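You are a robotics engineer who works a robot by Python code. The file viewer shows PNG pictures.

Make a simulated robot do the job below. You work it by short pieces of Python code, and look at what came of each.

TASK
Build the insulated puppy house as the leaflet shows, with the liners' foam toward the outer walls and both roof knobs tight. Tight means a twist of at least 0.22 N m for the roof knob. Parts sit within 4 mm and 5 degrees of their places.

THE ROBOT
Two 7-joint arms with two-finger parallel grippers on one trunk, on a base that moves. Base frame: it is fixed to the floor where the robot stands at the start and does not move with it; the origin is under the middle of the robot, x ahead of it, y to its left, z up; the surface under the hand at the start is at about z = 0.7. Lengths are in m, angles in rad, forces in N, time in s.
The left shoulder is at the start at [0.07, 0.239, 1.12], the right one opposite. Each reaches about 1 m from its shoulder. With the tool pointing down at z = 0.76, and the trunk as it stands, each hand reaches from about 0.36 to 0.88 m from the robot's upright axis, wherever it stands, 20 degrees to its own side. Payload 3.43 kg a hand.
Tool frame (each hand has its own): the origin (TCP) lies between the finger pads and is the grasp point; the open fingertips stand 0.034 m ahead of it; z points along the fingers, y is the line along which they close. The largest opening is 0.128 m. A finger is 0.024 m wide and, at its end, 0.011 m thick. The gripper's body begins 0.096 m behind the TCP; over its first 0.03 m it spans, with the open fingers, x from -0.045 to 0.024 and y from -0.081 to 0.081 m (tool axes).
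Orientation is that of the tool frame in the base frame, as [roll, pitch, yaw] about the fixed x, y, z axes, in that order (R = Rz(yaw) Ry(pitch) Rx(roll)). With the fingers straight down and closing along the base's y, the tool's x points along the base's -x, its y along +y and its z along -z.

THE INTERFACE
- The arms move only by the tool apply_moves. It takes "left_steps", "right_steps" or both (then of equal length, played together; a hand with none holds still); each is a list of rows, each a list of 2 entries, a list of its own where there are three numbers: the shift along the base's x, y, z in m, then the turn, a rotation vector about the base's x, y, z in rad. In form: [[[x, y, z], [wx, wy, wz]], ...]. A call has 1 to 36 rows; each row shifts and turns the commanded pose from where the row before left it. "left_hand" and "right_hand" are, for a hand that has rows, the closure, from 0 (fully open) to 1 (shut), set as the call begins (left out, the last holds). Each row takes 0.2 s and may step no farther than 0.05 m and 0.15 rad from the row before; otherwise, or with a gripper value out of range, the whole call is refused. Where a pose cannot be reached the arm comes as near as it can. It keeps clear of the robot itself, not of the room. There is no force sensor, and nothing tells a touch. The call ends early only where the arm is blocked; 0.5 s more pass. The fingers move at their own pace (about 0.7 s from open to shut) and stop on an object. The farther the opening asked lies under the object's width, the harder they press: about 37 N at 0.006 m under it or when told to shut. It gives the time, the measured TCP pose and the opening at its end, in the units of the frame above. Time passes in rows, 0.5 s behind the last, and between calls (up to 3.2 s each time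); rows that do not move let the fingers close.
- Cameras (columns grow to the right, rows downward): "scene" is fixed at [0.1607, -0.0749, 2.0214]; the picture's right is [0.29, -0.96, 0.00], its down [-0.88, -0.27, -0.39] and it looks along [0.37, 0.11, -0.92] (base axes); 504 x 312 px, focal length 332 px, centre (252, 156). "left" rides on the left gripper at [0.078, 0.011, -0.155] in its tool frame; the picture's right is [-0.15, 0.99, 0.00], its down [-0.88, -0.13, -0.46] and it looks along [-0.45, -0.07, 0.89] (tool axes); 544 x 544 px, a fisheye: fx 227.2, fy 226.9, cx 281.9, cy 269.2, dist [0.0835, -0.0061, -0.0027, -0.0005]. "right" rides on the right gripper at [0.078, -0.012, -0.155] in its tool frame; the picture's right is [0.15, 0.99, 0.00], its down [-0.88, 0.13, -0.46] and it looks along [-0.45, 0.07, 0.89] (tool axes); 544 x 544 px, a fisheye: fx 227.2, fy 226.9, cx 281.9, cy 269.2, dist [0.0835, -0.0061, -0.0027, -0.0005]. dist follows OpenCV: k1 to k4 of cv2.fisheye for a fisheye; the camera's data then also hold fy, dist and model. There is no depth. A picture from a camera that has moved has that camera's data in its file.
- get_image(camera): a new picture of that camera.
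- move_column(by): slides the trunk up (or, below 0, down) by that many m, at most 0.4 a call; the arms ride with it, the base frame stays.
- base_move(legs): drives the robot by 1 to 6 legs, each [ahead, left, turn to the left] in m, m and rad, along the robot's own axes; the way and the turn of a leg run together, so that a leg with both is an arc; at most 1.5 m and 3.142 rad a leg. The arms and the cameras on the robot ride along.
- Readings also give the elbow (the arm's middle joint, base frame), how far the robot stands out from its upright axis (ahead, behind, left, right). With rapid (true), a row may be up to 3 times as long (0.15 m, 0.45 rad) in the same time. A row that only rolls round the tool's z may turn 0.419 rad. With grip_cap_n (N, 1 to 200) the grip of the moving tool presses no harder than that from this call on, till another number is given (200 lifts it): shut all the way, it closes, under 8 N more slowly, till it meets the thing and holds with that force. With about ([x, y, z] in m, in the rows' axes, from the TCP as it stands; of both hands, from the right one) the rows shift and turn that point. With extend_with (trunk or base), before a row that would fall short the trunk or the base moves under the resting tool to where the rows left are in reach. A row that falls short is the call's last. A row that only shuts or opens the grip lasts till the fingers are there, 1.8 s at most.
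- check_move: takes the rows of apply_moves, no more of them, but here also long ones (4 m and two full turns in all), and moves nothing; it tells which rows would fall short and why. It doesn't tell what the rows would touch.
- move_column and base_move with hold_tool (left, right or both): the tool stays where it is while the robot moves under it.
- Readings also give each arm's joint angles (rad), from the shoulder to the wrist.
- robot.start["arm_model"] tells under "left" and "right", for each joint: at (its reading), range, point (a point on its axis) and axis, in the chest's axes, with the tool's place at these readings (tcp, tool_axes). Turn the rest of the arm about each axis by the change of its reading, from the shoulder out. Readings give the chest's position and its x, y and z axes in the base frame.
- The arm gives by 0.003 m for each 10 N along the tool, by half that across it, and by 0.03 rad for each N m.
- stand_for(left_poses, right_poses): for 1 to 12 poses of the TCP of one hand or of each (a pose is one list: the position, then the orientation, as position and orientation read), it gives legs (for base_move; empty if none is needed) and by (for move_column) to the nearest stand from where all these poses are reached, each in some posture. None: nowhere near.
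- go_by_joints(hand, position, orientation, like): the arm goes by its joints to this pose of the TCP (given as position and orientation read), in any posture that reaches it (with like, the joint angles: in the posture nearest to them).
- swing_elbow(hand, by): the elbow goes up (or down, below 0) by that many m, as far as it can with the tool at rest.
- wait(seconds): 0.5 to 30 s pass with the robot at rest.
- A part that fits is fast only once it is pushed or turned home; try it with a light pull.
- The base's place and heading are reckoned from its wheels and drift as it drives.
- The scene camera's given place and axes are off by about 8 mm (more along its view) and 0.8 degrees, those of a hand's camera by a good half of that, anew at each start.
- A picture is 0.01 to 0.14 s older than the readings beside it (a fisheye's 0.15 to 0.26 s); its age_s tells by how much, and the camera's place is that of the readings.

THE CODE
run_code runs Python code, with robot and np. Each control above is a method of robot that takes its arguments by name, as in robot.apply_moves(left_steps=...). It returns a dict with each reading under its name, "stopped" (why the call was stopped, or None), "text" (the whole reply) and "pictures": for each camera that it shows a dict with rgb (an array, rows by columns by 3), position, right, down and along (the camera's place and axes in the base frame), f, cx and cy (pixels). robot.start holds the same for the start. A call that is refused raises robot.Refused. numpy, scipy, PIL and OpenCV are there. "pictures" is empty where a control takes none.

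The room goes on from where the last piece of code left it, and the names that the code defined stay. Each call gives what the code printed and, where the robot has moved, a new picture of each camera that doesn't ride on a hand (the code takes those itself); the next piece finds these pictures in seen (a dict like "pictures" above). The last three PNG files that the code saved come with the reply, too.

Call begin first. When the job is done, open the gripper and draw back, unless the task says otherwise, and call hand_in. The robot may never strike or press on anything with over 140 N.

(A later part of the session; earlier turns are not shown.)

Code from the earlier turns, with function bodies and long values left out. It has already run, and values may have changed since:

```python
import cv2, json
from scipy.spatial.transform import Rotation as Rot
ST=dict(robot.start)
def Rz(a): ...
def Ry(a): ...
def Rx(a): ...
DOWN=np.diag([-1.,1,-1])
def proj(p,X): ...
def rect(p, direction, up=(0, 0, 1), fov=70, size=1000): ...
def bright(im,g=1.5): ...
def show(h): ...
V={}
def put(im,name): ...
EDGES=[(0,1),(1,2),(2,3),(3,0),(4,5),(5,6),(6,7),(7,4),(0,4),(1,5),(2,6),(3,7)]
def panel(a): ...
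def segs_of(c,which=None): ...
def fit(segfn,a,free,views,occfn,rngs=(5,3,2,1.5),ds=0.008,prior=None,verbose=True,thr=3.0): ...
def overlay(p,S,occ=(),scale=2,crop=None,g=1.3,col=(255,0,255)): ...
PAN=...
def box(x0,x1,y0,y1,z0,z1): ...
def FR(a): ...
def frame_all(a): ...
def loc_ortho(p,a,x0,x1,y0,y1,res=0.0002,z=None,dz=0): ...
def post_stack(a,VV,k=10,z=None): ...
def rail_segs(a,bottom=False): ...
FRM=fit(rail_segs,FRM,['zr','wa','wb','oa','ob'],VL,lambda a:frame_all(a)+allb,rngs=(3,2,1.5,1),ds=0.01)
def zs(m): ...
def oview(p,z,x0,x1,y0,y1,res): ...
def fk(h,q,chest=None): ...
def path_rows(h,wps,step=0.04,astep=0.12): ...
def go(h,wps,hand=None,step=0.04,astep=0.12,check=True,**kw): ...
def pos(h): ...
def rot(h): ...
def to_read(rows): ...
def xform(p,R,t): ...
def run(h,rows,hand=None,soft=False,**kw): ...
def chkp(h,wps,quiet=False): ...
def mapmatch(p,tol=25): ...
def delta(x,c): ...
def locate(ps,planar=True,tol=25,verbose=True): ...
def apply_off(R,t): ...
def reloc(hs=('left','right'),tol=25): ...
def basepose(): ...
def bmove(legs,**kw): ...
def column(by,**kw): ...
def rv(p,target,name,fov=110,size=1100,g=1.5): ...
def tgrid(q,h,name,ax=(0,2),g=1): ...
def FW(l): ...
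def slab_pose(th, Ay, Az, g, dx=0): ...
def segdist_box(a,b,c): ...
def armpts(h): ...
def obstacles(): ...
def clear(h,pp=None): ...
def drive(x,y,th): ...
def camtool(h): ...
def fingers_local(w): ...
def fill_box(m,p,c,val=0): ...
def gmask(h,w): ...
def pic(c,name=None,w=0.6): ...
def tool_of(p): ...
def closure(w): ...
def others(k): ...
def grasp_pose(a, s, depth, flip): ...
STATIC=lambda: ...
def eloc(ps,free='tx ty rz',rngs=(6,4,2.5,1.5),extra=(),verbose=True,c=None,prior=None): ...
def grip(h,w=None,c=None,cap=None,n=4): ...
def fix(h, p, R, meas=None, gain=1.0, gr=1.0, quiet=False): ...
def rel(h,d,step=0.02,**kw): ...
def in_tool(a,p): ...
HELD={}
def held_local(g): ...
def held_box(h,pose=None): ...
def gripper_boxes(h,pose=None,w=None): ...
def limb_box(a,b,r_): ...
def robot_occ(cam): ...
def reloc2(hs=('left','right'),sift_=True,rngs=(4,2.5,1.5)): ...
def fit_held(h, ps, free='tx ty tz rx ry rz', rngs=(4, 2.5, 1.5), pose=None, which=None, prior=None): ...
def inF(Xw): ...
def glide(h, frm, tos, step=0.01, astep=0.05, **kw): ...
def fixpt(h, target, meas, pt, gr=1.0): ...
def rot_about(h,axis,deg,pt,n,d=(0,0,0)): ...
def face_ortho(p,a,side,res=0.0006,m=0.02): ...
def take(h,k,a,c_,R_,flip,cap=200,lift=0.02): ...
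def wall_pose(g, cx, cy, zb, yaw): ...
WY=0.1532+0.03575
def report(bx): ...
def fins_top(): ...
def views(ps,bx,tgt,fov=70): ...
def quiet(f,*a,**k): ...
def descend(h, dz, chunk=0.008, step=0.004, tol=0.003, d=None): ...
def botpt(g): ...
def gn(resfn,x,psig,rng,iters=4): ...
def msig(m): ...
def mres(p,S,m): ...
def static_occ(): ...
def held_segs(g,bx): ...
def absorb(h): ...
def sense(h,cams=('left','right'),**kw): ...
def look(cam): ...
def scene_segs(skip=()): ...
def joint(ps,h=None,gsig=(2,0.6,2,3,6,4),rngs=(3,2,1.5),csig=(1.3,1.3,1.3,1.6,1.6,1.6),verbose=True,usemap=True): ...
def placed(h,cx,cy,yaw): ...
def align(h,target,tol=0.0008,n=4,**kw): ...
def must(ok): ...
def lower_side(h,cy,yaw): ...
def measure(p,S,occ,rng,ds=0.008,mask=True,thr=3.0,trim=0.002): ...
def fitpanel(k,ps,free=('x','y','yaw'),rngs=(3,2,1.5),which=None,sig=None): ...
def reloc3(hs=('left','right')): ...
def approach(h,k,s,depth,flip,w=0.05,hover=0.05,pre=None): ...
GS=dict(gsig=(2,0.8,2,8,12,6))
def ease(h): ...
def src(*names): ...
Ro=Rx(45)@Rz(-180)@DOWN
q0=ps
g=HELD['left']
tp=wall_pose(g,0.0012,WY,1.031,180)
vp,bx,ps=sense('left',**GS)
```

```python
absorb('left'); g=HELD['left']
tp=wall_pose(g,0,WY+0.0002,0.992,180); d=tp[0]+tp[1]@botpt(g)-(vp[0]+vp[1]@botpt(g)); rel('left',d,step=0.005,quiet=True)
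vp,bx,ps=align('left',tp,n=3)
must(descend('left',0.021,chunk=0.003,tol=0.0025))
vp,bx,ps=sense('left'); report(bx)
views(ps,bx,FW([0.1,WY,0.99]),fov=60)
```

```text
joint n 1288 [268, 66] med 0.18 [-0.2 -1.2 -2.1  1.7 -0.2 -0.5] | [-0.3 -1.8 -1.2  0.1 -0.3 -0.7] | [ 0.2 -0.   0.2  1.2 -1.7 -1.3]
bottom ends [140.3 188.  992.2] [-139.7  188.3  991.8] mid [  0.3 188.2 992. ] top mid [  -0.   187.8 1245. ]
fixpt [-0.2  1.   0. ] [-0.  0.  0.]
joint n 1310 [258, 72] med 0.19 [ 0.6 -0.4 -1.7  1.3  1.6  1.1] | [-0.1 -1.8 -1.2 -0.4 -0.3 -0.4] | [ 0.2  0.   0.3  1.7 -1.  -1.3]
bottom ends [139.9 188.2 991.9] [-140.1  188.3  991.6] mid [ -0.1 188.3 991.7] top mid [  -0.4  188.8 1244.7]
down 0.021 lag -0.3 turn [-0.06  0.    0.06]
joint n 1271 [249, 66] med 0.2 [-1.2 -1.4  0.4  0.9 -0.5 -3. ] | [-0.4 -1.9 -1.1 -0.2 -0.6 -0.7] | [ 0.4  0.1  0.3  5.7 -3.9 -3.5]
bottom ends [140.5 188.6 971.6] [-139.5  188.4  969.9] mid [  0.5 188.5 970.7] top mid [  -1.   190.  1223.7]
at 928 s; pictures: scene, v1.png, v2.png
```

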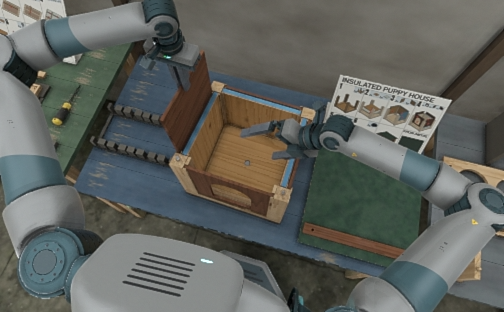

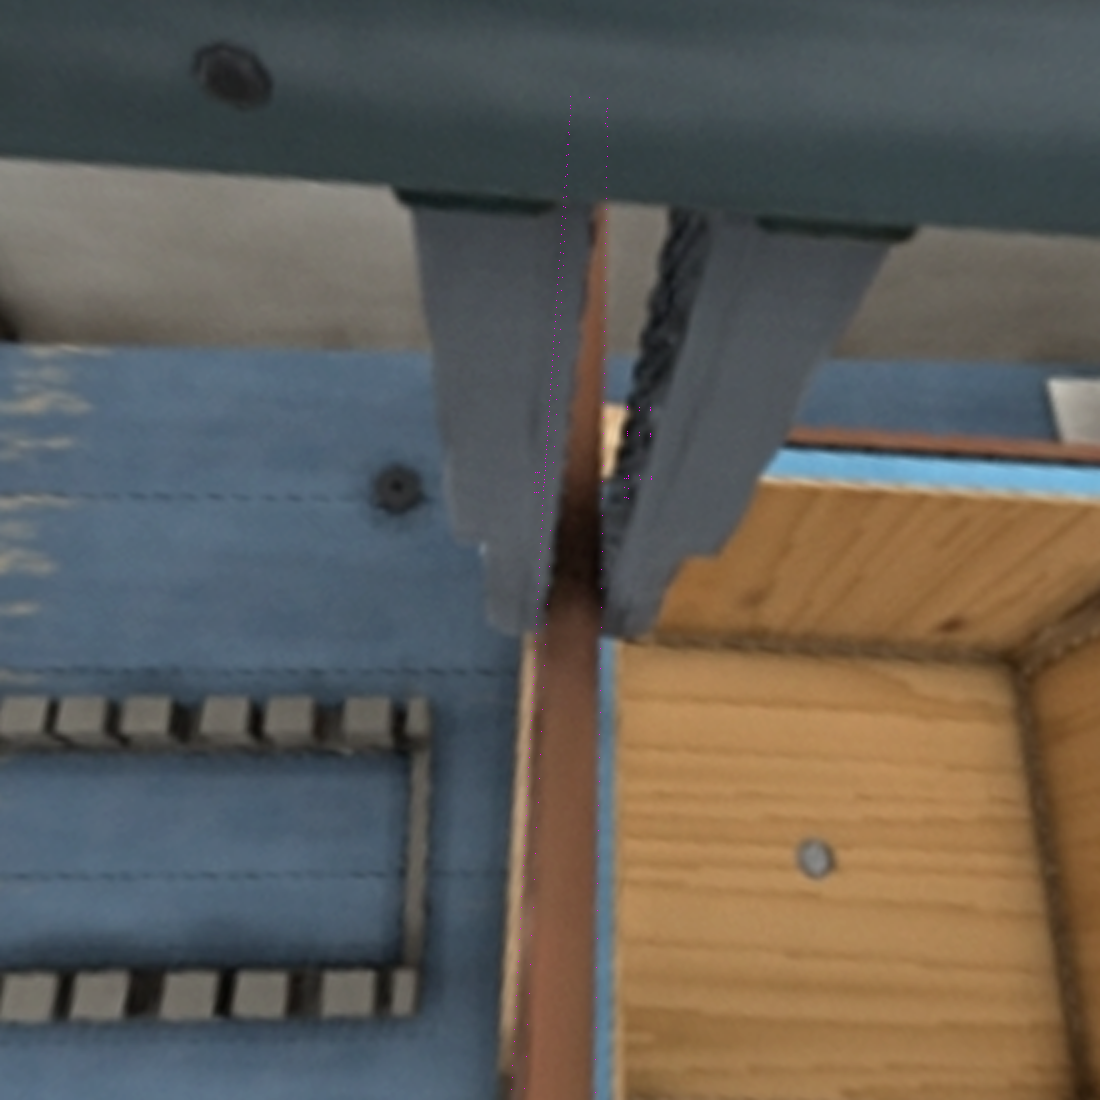

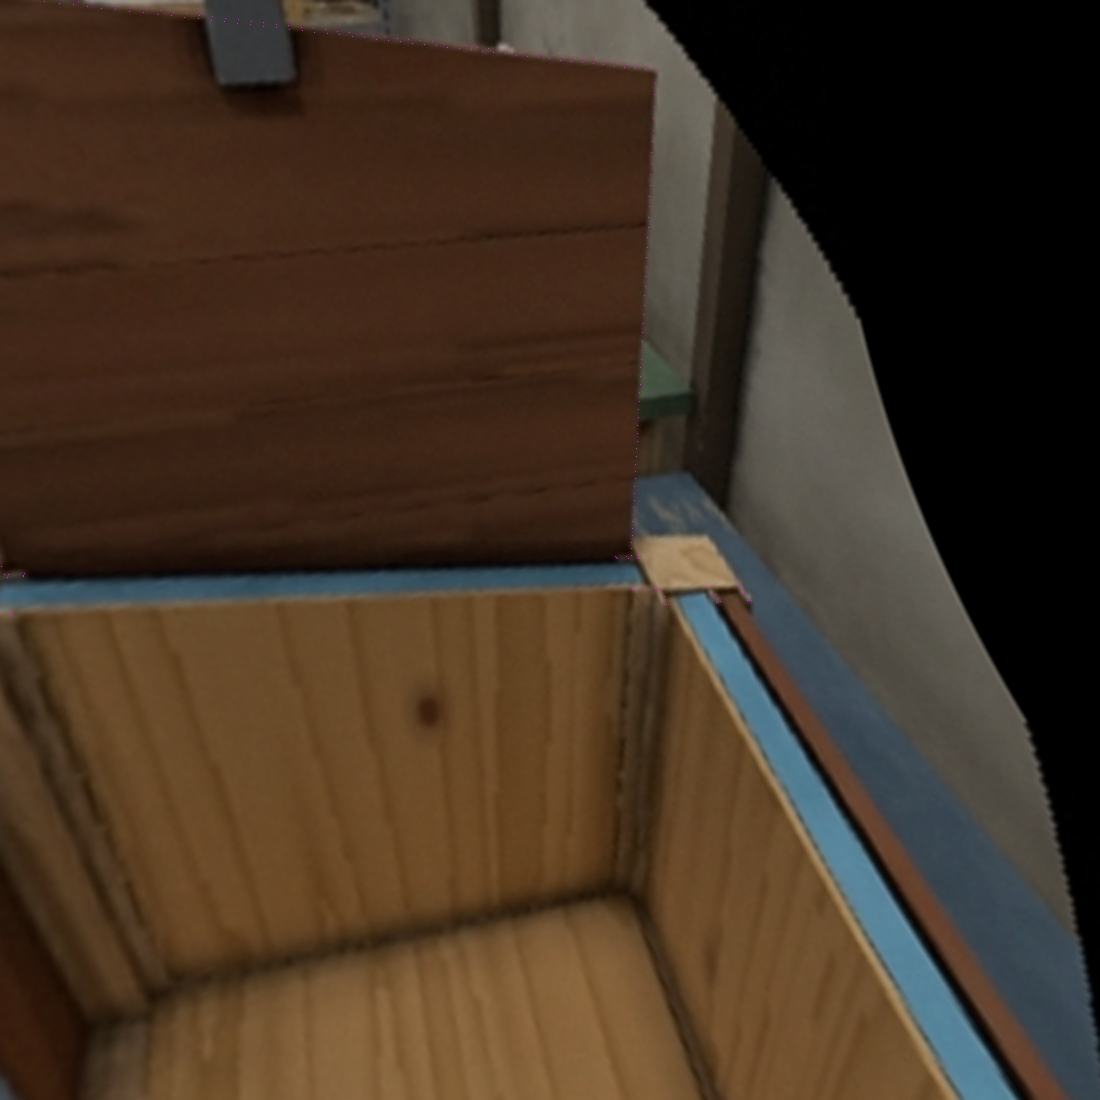

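```python
must(descend('left',0.10,chunk=0.02,step=0.008))
vp,bx,ps=sense('left'); report(bx); clear('left')
tip=tool_of(ps[0])[0][2]-0.034; print(tip, inF(tool_of(ps[0])[0]))
must(descend('left',tip-1.0075,chunk=0.015,step=0.008))
vp,bx,ps=sense('left'); report(bx); print(tool_of(ps[0])[0][2]-0.034)
views(ps,bx,FW([0,WY,0.99]),fov=80)
```

```text
down 0.1 lag -0.1 turn [0. 0. 0.]
joint n 1041 [165, 78] med 0.19 [-0.8 -2.2  0.4  1.5 -1.4 -0.9] | [-0.5 -2.1 -1.1 -0.1 -0.6 -0.6] | [  1.2   0.1   0.8   5.2 -14.   -4.1]
bottom ends [142.8 188.3 871.8] [-137.2  188.2  867.5] mid [  2.8 188.2 869.6] top mid [  -1.1  189.5 1122.6]
left elbow [0.426 0.532 1.417] wrist [0.628 0.263 1.378] ['upper 0.329 post1', 'fore 0.294 post1']
1.1076138648946998 [-0.0036  0.1895  1.1416]
down 0.10011386489469976 lag 0.6 turn [ 0.11 -0.06 -0.06]
joint n 787 [70, 81] med 0.22 [-0.1  0.1 -0.3 -1.   0.4 -2.1] | [ 0.6 -0.6  0.4  1.5 -1.3 -1.9] | [ 0.9 -0.1 -0.5  3.8  1.3 -3.2]
bottom ends [138.9 188.2 772.1] [-141.1  189.   771.9] mid [ -1.1 188.6 772. ] top mid [  -1.3  189.4 1025. ]
1.008751126730396
at 941 s; pictures: scene, v1.png, v2.png
```

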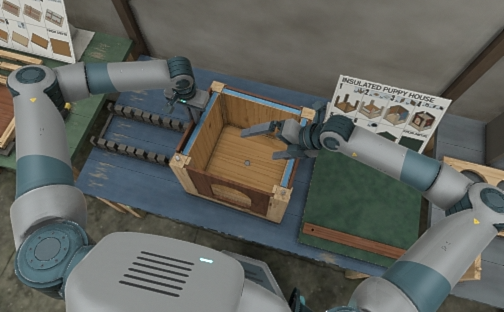

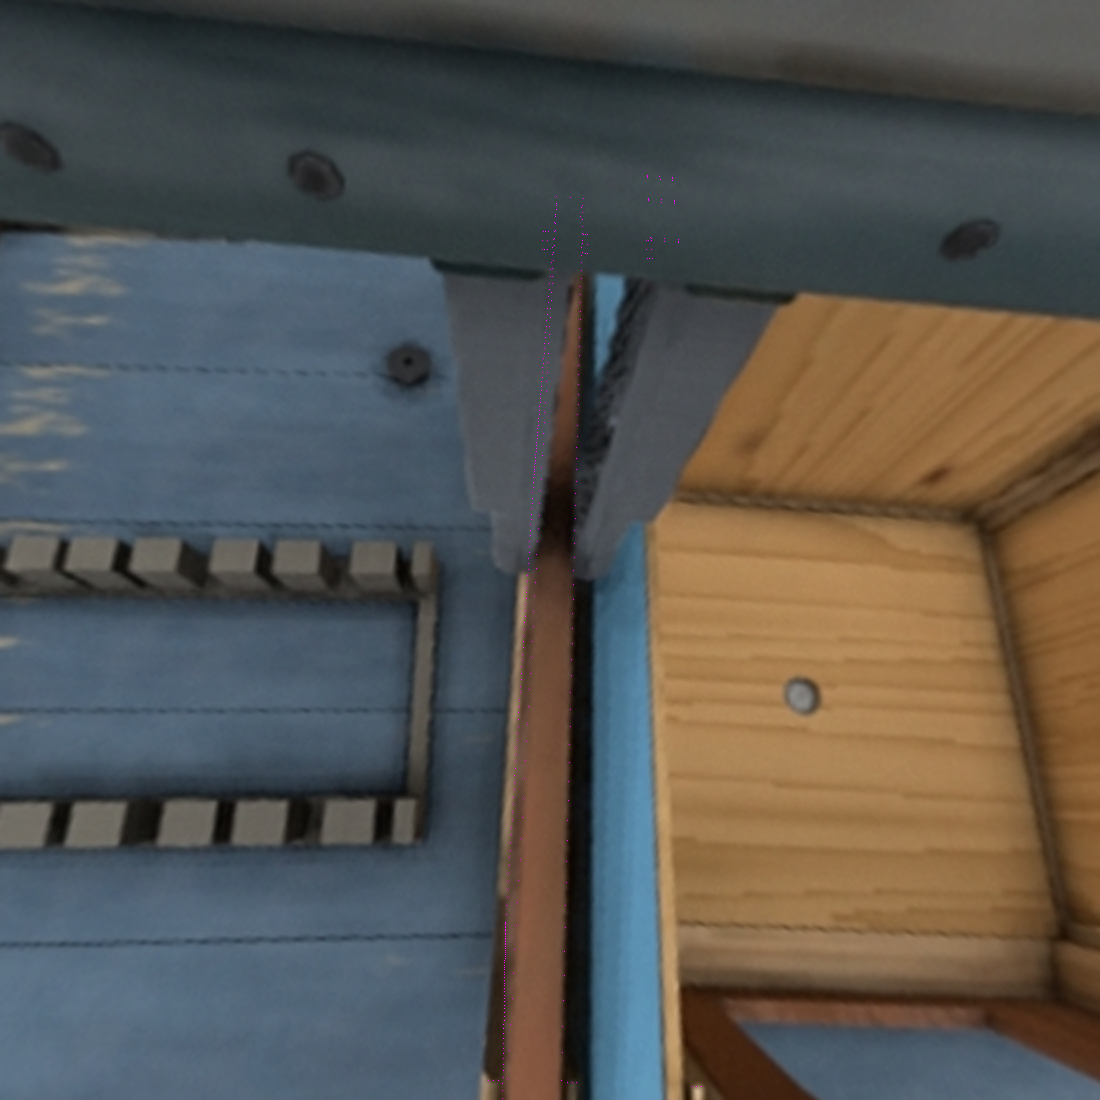

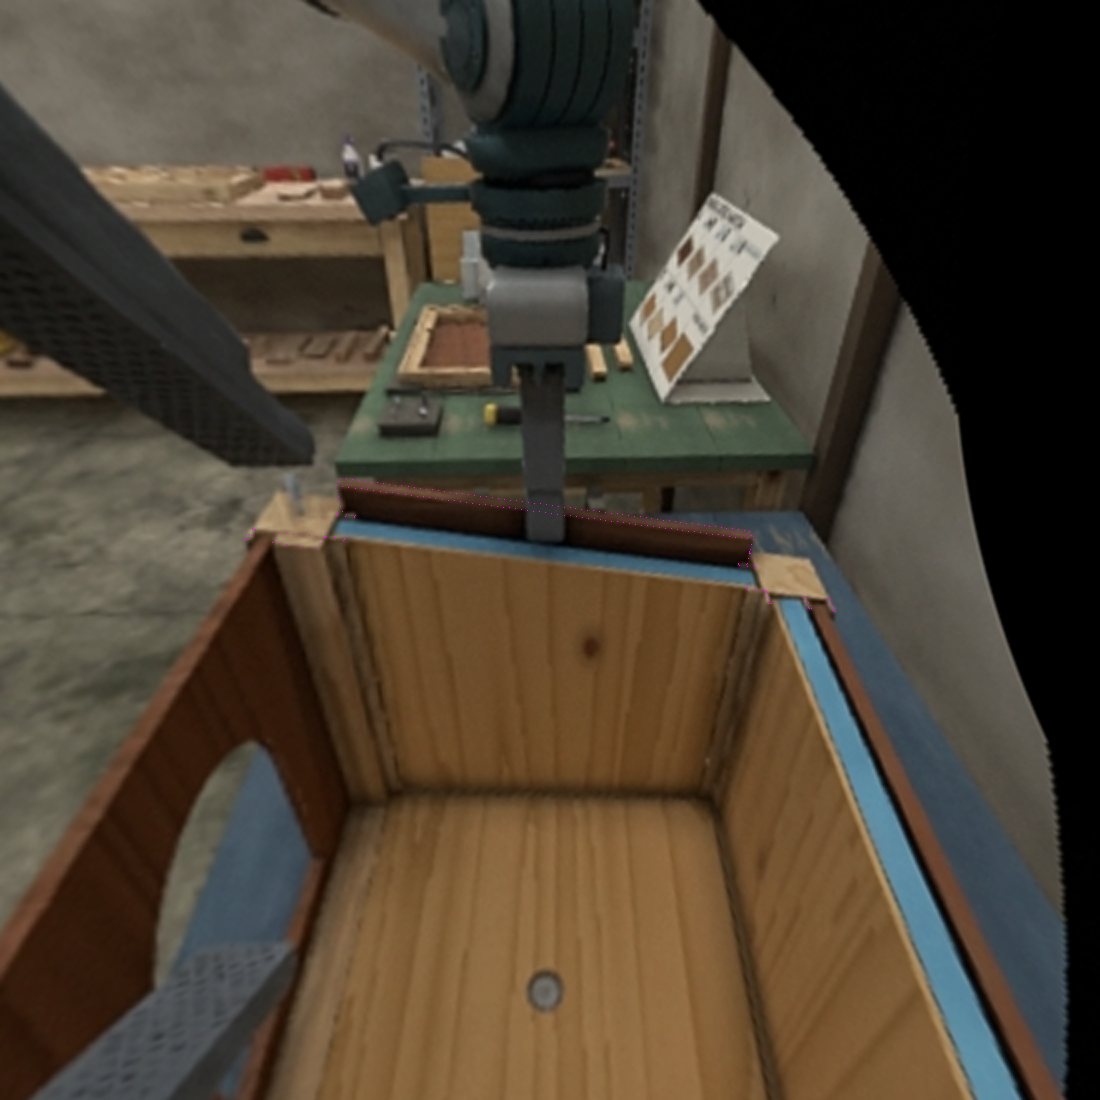

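```python
must(descend('left',0.003))
ease('left'); placed('left',0,WY,180)
rel('left',[0,0,0.09])
ps=joint([pic('left'),pic('right',w=0)])
Sall=np.concatenate([segs_of(panel(b),[4,5,6,7]) for b in PAN.values()])
for i,p in enumerate(ps):
    q=rect(p,FW([0,0.05,0.99])-p['position'],up=(0,0,1) if i else (1,0,0),fov=95,size=550)
    put(overlay(q,Sall,frame_all(FRM)+STATIC(),g=1.2),'v%d'%(i+1))
```

```text
down 0.003 lag -0.3 turn [ 0.   -0.    0.17]
grip 0.0102
grip 0.0103
grip 0.0103
grip 0.0103
grip 0.0157
grip 0.0296
left pos [0.6316 0.2656 1.1292] err mm [-0.8 -0.4  0.1] deg [ 0.04 -0.26  0.11] grip 0.0299 q [1.48, 0.82, -1.64, 1.83, 1.46, -1.45, 0.98]
joint n 722 [148, 82] med 0.19 [-1.6 -2.  -0.6  1.2  1.1 -1.4] | [ 1.4 -1.1  0.4  0.2 -0.1 -1.8]
at 949 s; pictures: scene, v1.png, v2.png
```

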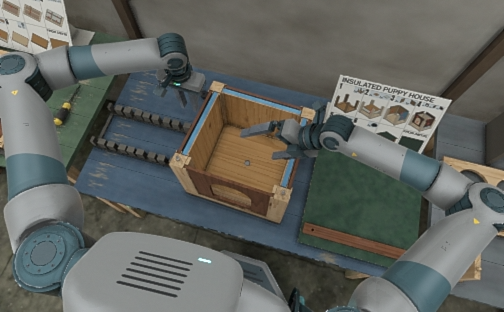

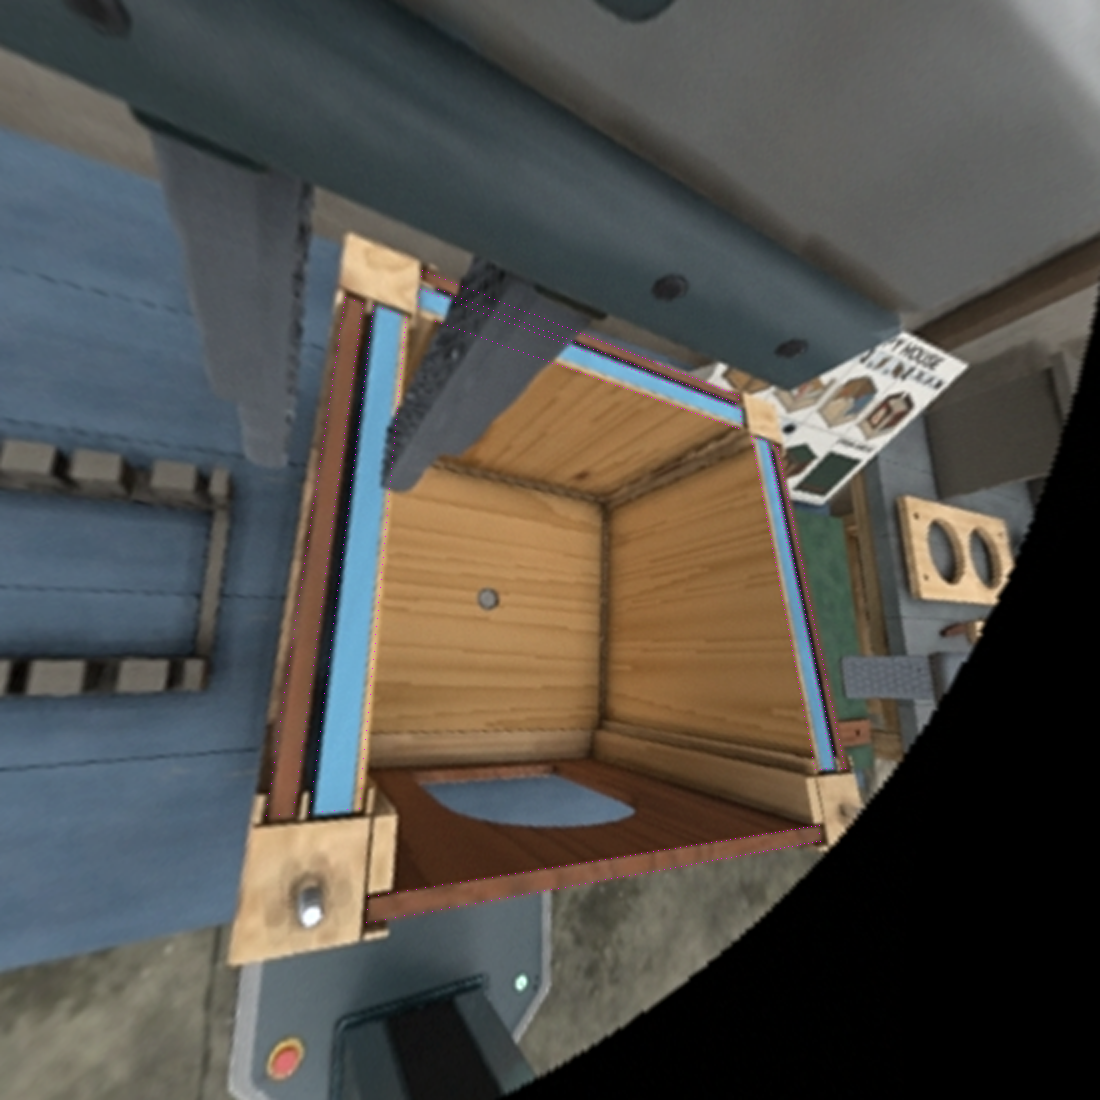

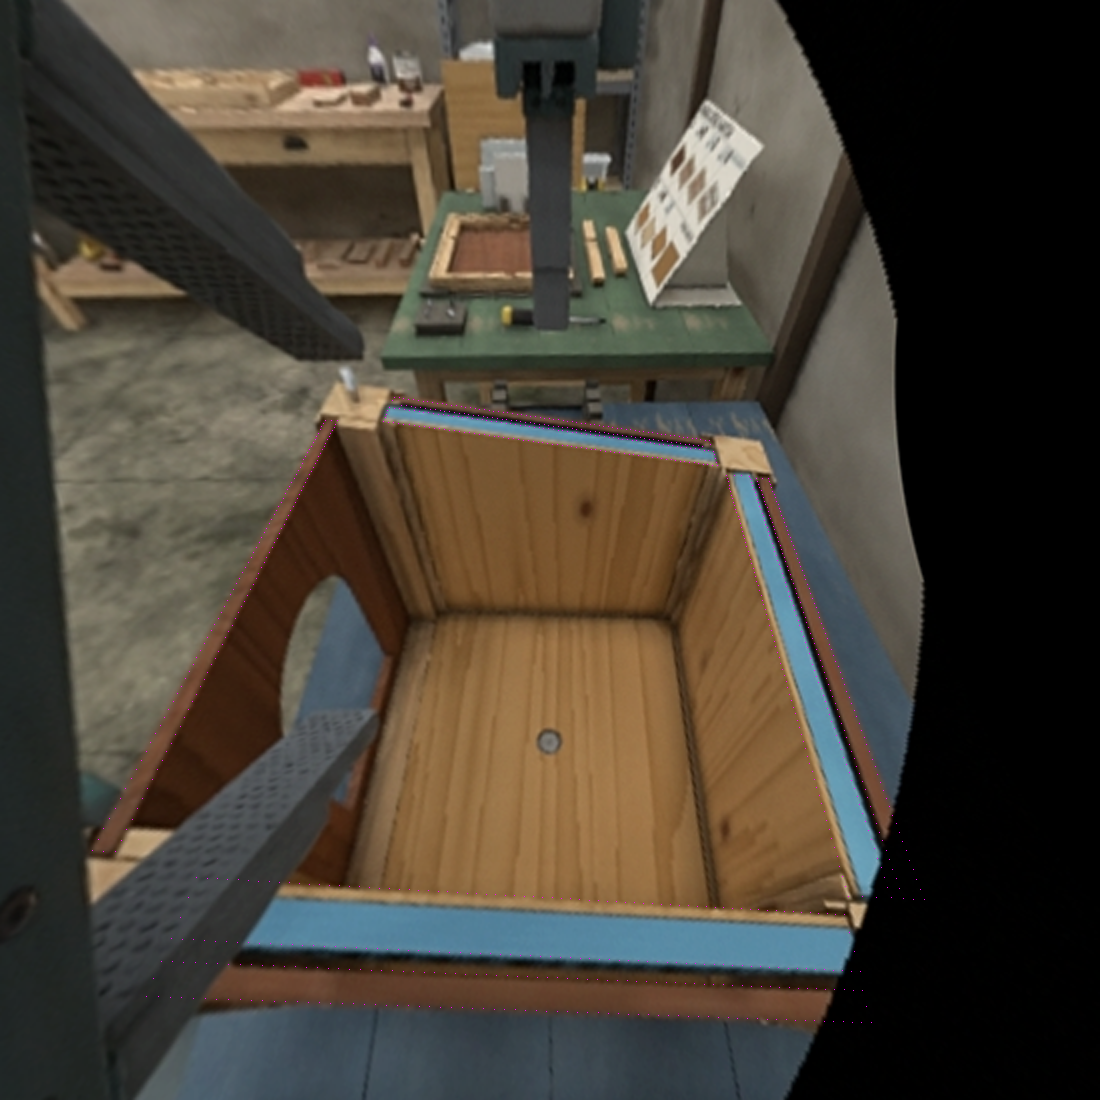

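```python
SP={}
SP['a']=ps[0]; SP['b']=ps[1]
go('left',[((0.55,0.36,1.16),None),((0.49,0.37,1.06),None)],hand=0); clear('left')
SP['l1']=look('left')
go('right',[((0.52,-0.25,1.20),Ro),((0.50,-0.25,1.06),Ro)]); clear('right')
SP['r1']=look('right')
sL=FW([-0.1658,0.1758,1.045]); sR=FW([-0.1658,-0.1758,1.045])
ims=[]
for k,t in(('l1',sL),('r1',sR),('a',sL),('b',sL)):
    p=SP[k]; d=np.linalg.norm(t-p['position']); q=rect(p,t-p['position'],fov=np.degrees(2*np.arctan(0.04/d)),size=500); SP[k+'q']=q
    S_=np.array([[t+[0,0,-0.017],t+[0,0,0.025]]])
    im=bright(q['rgb'],1.3).copy()
    for z in np.arange(1.028,1.07,0.005):
        u,v=proj(q,[t[0],t[1],z]); cv2.circle(im,(int(u),int(v)),1,(255,0,255),-1)
    ims.append(im); print(k,d)
put(np.vstack([np.hstack(ims[:2]),np.hstack(ims[2:])]),'v1')
print(ST['chest position'],ST['trunk travel left (down, up)'],robot.start['chest position'])
```

```text
left pos [0.4896 0.3688 1.0577] err mm [-0.4 -1.2 -2.3] deg [-0.13 -0.31 -0.01] grip 0.1277 q [1.29, 1.19, -1.69, 2.17, 1.25, -1.32, 0.98]
left elbow [0.289 0.627 1.385] wrist [0.486 0.367 1.294] ['upper 0.365 post1', 'fore 0.194 post1']
joint n 488 [153] med 0.21 [-0.9  0.4  0.2  0.4 -1.  -1. ]
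right pos [ 0.4999 -0.2509  1.0574] err mm [-0.1 -0.9 -2.6] deg [ 0.13 -0.06 -0.12] grip 0.1278 q [1.02, 1.22, -1.49, 1.99, -1.18, 0.77, 0.4]
right elbow [ 0.262 -0.63   1.339] wrist [ 0.499 -0.418  1.224] ['upper 0.404 post0', 'fore 0.282 post0']
joint n 354 [80] med 0.3 [-0.2  0.3  0.3  1.1  0.  -2.1]
l1 0.21229014932297566
r1 0.313347355038276
a 0.2493607382697481
b 0.45684442261889646
[0.0409, -0.0024, 1.4337] [-0.916, 0.024] [0.0047, 0.0013, 1.1193]
at 957 s; pictures: scene, v1.png
```

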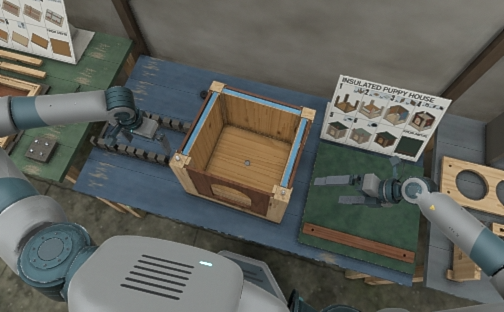

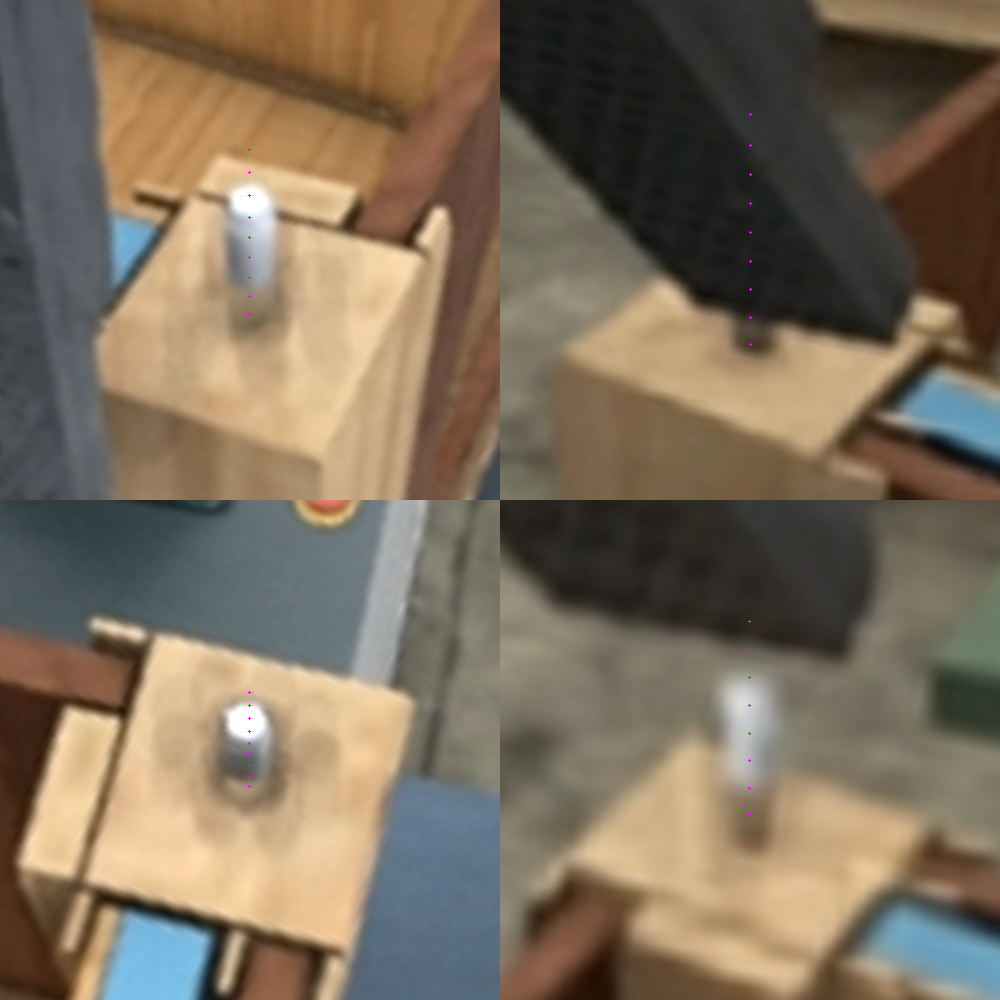

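```python
go('left',[((0.50,0.40,1.20),None)])
RP={}
go('right',[((0.50,-0.33,1.0),Rx(25)@Rz(-180)@DOWN),((0.47,-0.36,0.83),Rx(25)@Rz(-180)@DOWN)]); clear('right')
RP['a']=look('right')
go('right',[((0.47,-0.55,0.83),Rx(10)@Rz(-180)@DOWN)]); clear('right')
RP['b']=look('right')
go('right',[((0.47,-0.52,0.84),Rz(-90)@DOWN),((0.47,-0.55,0.83),Rz(0)@DOWN)]); clear('right')
RP['c']=look('right')
go('right',[((0.47,-0.31,0.83),Rz(0)@DOWN)]); clear('right')
RP['d']=look('right')
put(np.vstack([np.hstack([bright(RP[k]['rgb'],1.3) for k in 'ab']),np.hstack([bright(RP[k]['rgb'],1.3) for k in 'cd'])]),'v1')
```

```text
left pos [0.4977 0.3991 1.2004] err mm [-2.3 -0.9  0.4] deg [-0.13 -0.31 -0.01] grip 0.1277 q [1.54, 1.28, -1.52, 2.19, 1.56, -1.58, 0.86]
right pos [ 0.4686 -0.3609  0.8285] err mm [-1.4 -0.9 -1.5] deg [ 0.19 -0.17  0.06] grip 0.1278 q [0.8, 1.1, -1.64, 1.64, -1.51, 0.64, 0.32]
right elbow [ 0.265 -0.607  1.271] wrist [ 0.468 -0.462  1.042] ['upper 0.389 post0', 'fore 0.259 roof']
joint n 111 [25] med 0.17 [ 0.8  0.8  0.1 -0.5  1.1 -1.8]
right pos [ 0.468  -0.5515  0.8292] err mm [-2.  -1.5 -0.8] deg [0.06 0.17 0.06] grip 0.1278 q [0.83, 1.22, -1.65, 1.42, -1.5, 0.74, 0.11]
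right elbow [ 0.237 -0.63   1.306] wrist [ 0.468 -0.593  1.061] ['upper 0.402 post0', 'fore 0.278 roof']
joint n 95 [37] med 0.37 [-0.5  2.1 -1.7 -0.9  1.5 -1.9]
right pos [ 0.4681 -0.5511  0.8293] err mm [-1.9 -1.1 -0.7] deg [ 0.15  0.29 -0.04] grip 0.1278 q [1.01, 1.2, -1.9, 1.53, -1.81, 0.73, -2.66]
right elbow [ 0.26  -0.626  1.321] wrist [ 0.468 -0.552  1.065] ['upper 0.401 post0', 'fore 0.282 roof']
joint n 112 [41] med 0.21 [-0.8 -0.4 -2.3 -0.3  0.8 -2.1]
right pos [ 0.469  -0.3109  0.8295] err mm [-1.  -0.9 -0.5] deg [ 0.09  0.29 -0.15] grip 0.1278 q [0.99, 0.91, -1.87, 1.85, -2.21, 1.0, -1.94]
right elbow [ 0.345 -0.557  1.263] wrist [ 0.469 -0.312  1.066] ['upper 0.362 post0', 'fore 0.131 post0']
joint n 152 [48] med 0.15 [ 0.5  0.6  0.7  0.4  1.3 -2. ]
at 973 s; pictures: scene, v1.png
```

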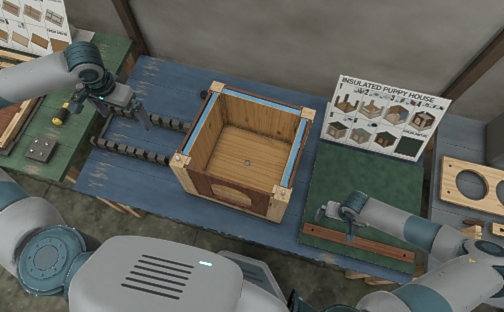

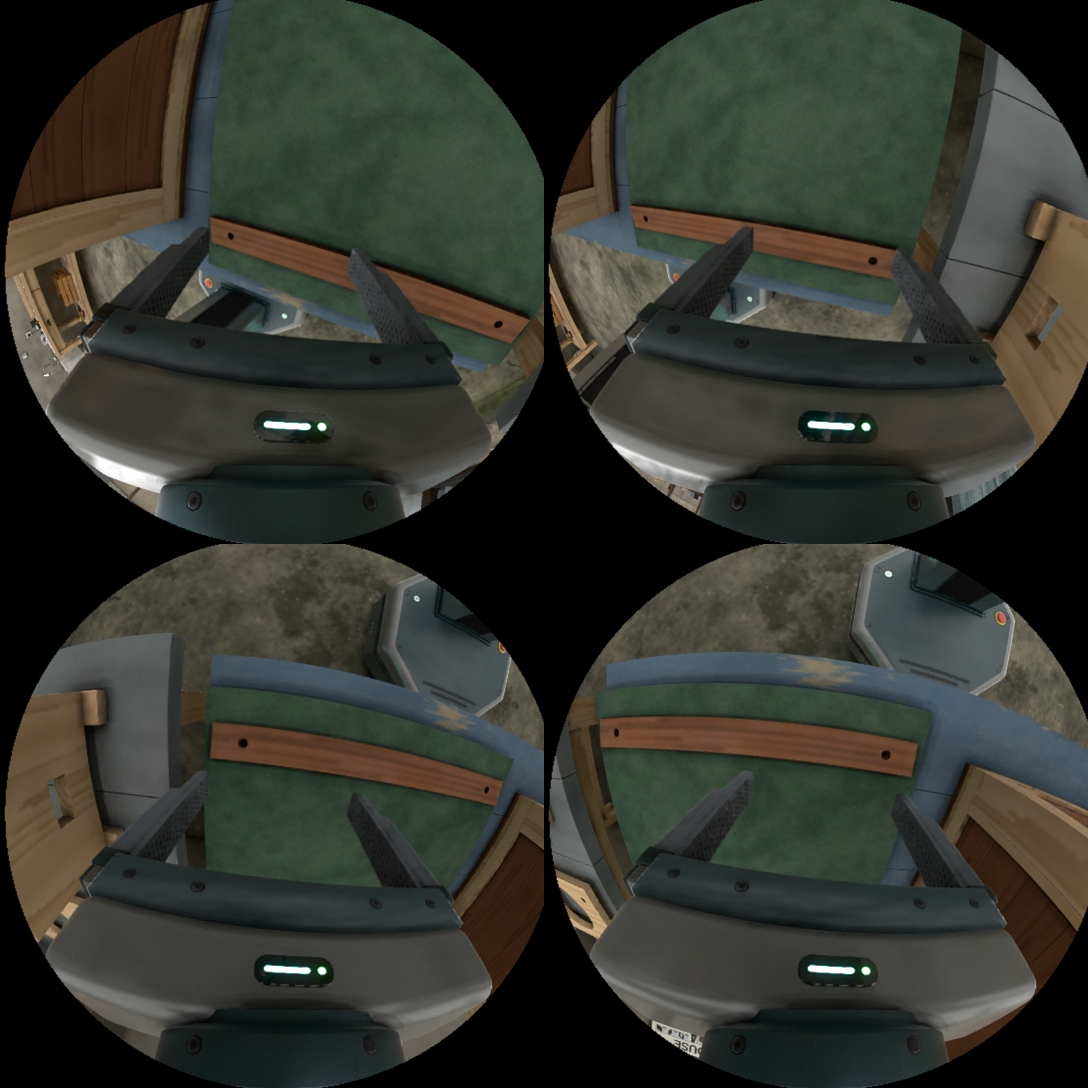

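```python
rows=[]
for ks,yy in((('a','d'),-0.245),(('b','c'),-0.598)):
    rows.append(np.hstack([oview(RP[k],0.735,0.36,0.49,yy-0.065,yy+0.065,0.00025)[:520,:520] for k in ks]))
put(np.vstack(rows),'v1')
for k in RP: print(k,RP[k]['position'].round(3))
```

```text
a [ 0.546 -0.416  0.974]
b [ 0.546 -0.567  0.982]
c [ 0.392 -0.562  0.982]
d [ 0.393 -0.322  0.984]
at 973 s; pictures: v1.png
```

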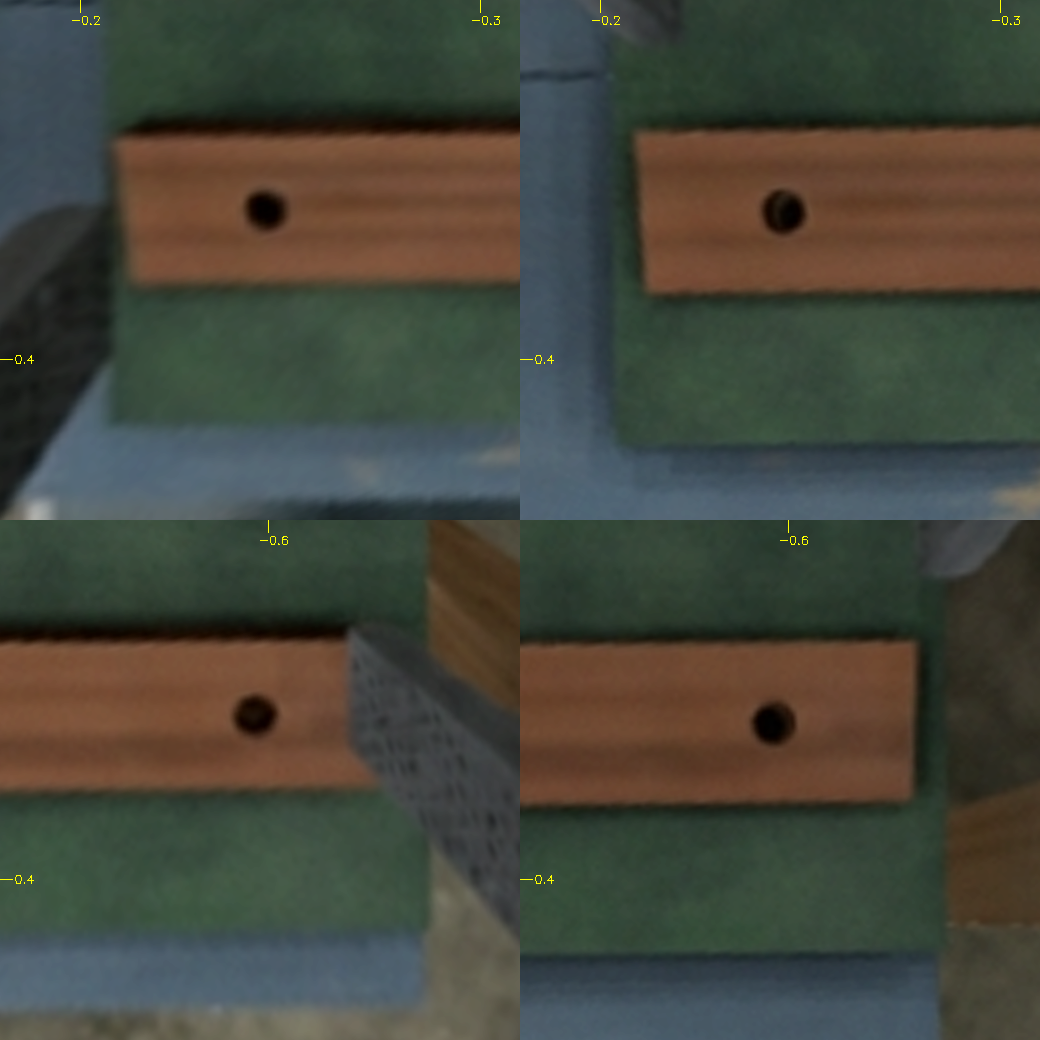

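```python
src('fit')
ROOF=dict(x=0.3805,y=-0.4235,z=0.727,yaw=0.55,pitch=0.,roll=0.,L=0.44,W=0.44,t=0.008,b0=0.038,b1=0.078,h0=0.003,h1=0.0085,bw=0.211)
def roofR(a): return Rz(a['yaw'])@Ry(a['pitch'])@Rx(a['roll'])
def roofW(a,l): return np.asarray(l)@roofR(a).T+[a['x'],a['y'],a['z']]
def roof_board(a): return roofW(a,box(0,a['L'],-a['W']/2,a['W']/2,-a['t'],0))
def roof_bat(a):
    c=box(a['b0'],a['b1'],-a['bw'],a['bw'],0,0); c[[4,7],2]=a['h0']; c[[5,6],2]=a['h1']; return roofW(a,c)
print(EDGES)
TOPE=[k for k,(i,j) in enumerate(EDGES) if i>=4 and j>=4]
def roof_segs(a): return np.concatenate([segs_of(roof_board(a),TOPE),segs_of(roof_bat(a),TOPE)])
vs=list(RP.values())+[V['R10']]
try:
    RF=fit(roof_segs,ROOF,['x','y','z','yaw','L','W','b0','b1','h0','h1','bw'],vs,lambda a:static_occ(),rngs=(3,2,1.5))
except Exception as e: print(e)
put(np.vstack([np.hstack([overlay(RP[k],roof_segs(RF),static_occ(),scale=1.5,crop=(100,60,544,400)) for k in ks]) for ks in('ab','cd')]),'v1')
```

```text
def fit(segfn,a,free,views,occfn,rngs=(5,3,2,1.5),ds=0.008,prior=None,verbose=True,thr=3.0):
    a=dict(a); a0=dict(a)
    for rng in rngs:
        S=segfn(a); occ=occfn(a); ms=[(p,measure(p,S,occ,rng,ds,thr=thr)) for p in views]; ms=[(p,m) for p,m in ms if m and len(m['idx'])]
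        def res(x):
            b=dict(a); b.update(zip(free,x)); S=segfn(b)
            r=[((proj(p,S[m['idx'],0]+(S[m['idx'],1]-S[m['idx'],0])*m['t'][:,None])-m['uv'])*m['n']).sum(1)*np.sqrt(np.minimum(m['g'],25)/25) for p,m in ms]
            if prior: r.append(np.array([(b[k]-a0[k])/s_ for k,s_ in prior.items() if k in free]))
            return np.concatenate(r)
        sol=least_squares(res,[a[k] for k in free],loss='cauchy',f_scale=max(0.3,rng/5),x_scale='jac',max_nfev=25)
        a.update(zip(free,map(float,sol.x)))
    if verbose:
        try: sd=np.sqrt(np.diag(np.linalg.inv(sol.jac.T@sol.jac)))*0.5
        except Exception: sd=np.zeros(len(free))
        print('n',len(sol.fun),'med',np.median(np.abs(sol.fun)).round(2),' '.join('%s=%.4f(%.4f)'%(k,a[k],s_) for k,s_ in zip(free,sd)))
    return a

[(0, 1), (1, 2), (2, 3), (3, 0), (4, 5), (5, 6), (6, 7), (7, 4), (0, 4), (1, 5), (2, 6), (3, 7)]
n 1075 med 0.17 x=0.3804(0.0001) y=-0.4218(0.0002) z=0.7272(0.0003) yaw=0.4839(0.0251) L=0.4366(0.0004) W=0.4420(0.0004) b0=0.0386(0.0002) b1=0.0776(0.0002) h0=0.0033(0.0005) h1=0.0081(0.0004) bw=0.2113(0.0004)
at 973 s; pictures: v1.png
```

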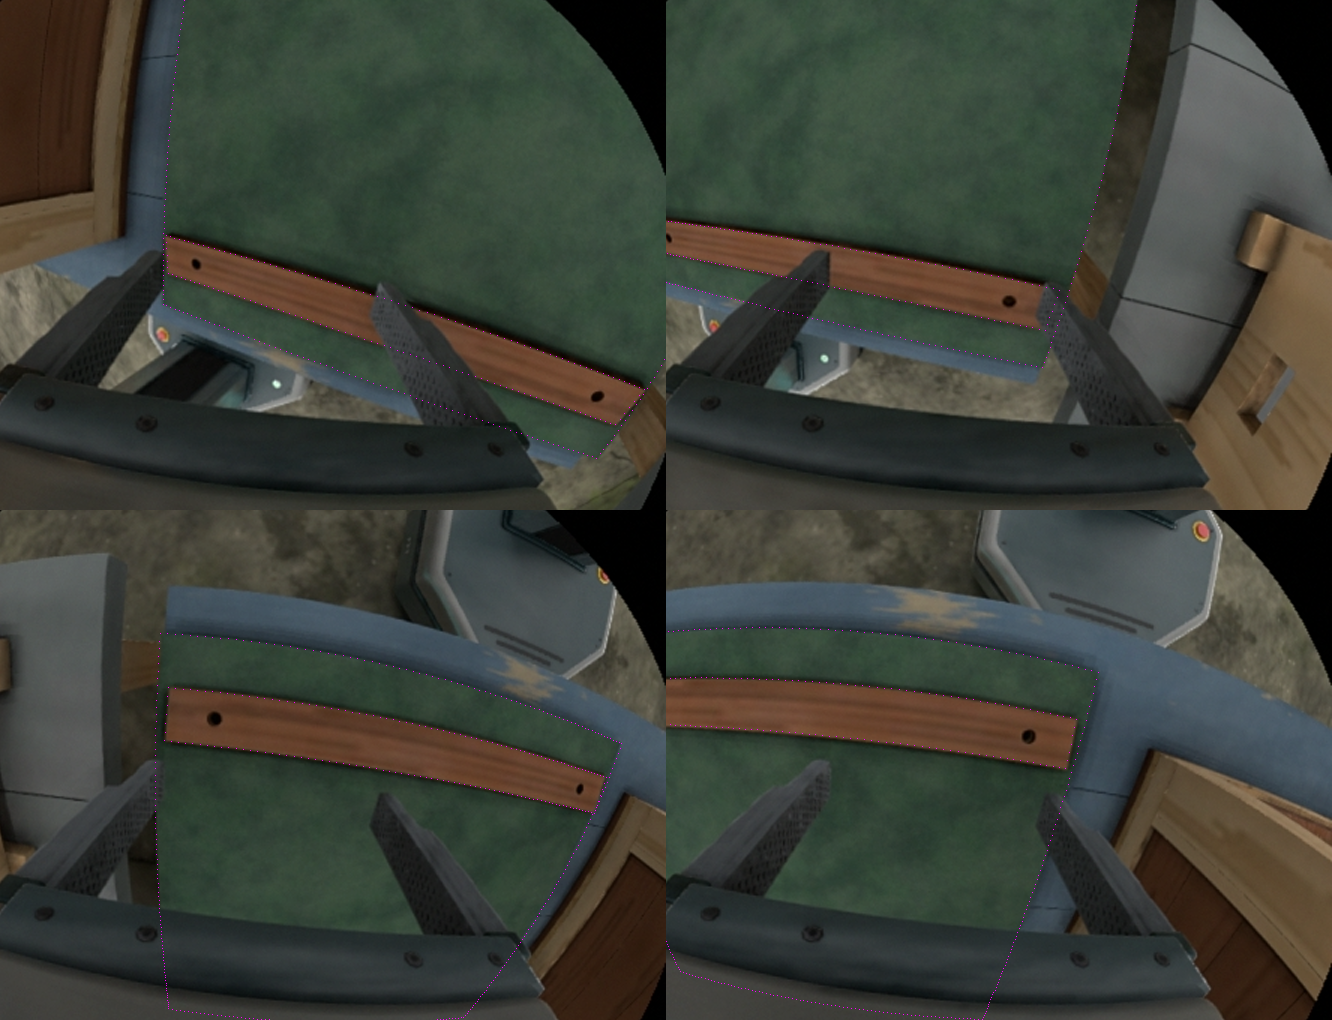

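```python
Rr=Rz(RF['yaw'])@DOWN
pg=roofW(RF,[RF['b1']+0.012+0.008,0,0.034+0.002])
print(pg, chkp('right',[(pg+[0,0,0.05],Rr),(pg,Rr),(pg+[-0.145,0,0],Rr)]))
go('right',[(pg+[0,0,0.06],Rr),(pg+[0,0,0.012],Rr)],step=0.02)
p=look('right'); tp_,tR_=tool_of(p); print(tp_-pg, Rot.from_matrix(tR_@Rr.T).as_rotvec()); clear('right')
put(overlay(p,roof_segs(RF),static_occ()),'v1')
```

```text
every row is in reach
[ 0.478  -0.421   0.7632] True
right pos [ 0.4783 -0.4229  0.7753] err mm [ 0.2 -1.9  0.1] deg [0.09 0.34 0.05] grip 0.1278 q [0.95, 0.98, -1.91, 1.59, -2.07, 0.76, -2.26]
joint n 67 [24] med 0.12 [ 0.6 -0.8 -2.6 -0.1  2.8 -2.6]
[-0.0004 -0.0027  0.0094] [ 0.0017  0.0079 -0.0032]
right elbow [ 0.318 -0.578  1.265] wrist [ 0.479 -0.424  1.011] ['upper 0.373 post0', 'fore 0.228 roof']
at 975 s; pictures: scene, v1.png
```

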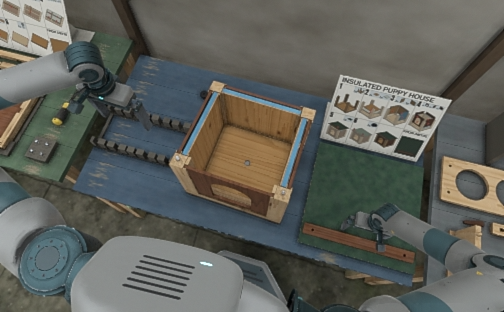

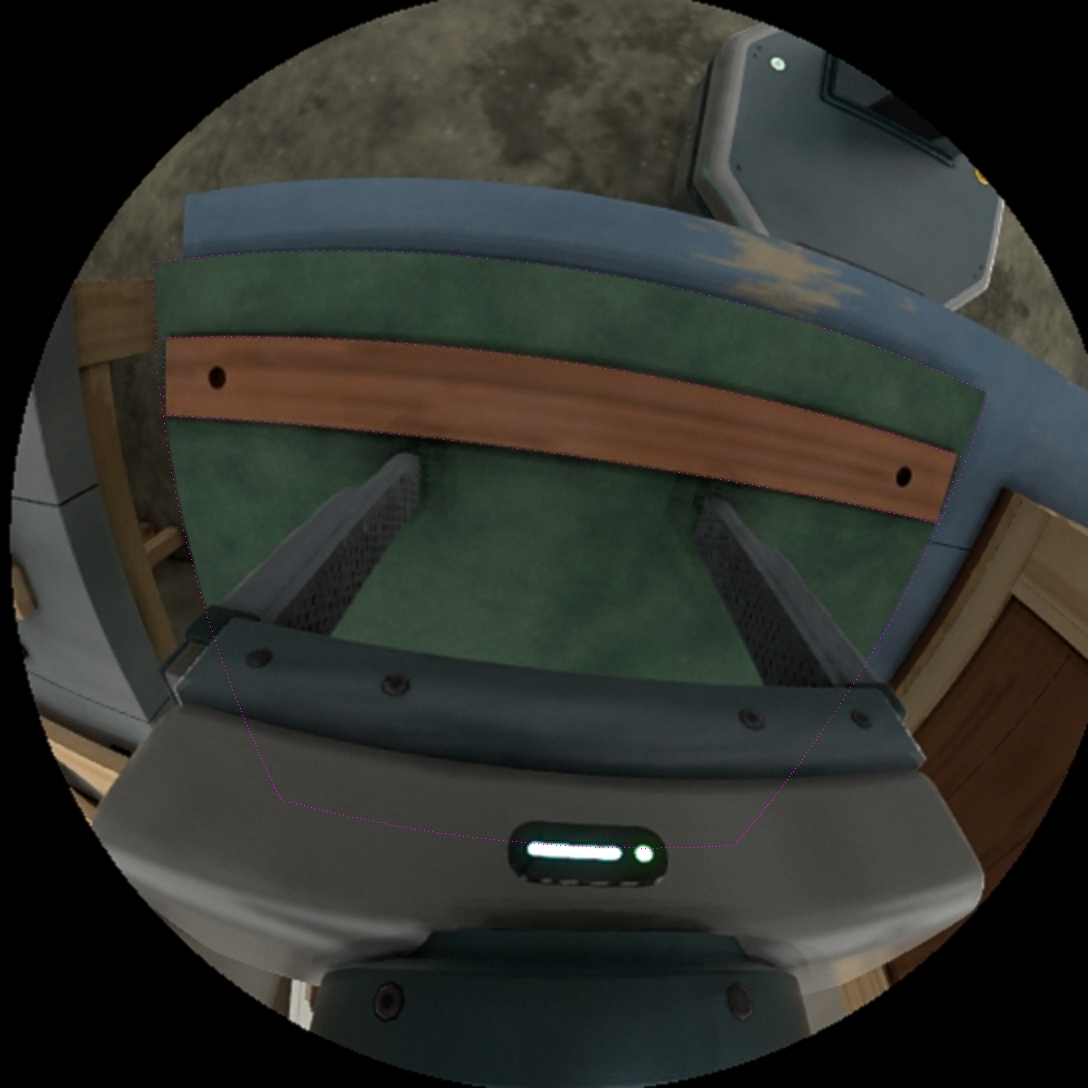

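```python
ok=descend('right',0.011,chunk=0.003,tol=0.002)
ok=descend('right',0.04,chunk=0.01,step=0.005,tol=0.006,d=[-1,0,0]); show('right')
p=pic('right'); a=dict(RF); a['x']-=0.031
a=fit(roof_segs,a,['x','y','yaw'],[p],lambda a:static_occ(),rngs=(5,3,2,1.5))
put(overlay(p,roof_segs(a),static_occ()),'v1')
```

```text
down 0.011 lag -0.9 turn [0. 0. 0.]
down 0.04 lag 4.0 turn [ 0.01 -0.63  0.17]
right pos [ 0.4411 -0.4217  0.7656] err mm [ 3.1 -0.7  1.4] deg [ 0.09 -0.29  0.23] grip 0.1278 q [0.89, 1.02, -1.91, 1.66, -2.2, 0.74, -2.16]
n 206 med 0.17 x=0.3506(0.0001) y=-0.4223(0.0002) yaw=0.6305(0.0333)
at 983 s; pictures: scene, v1.png
```

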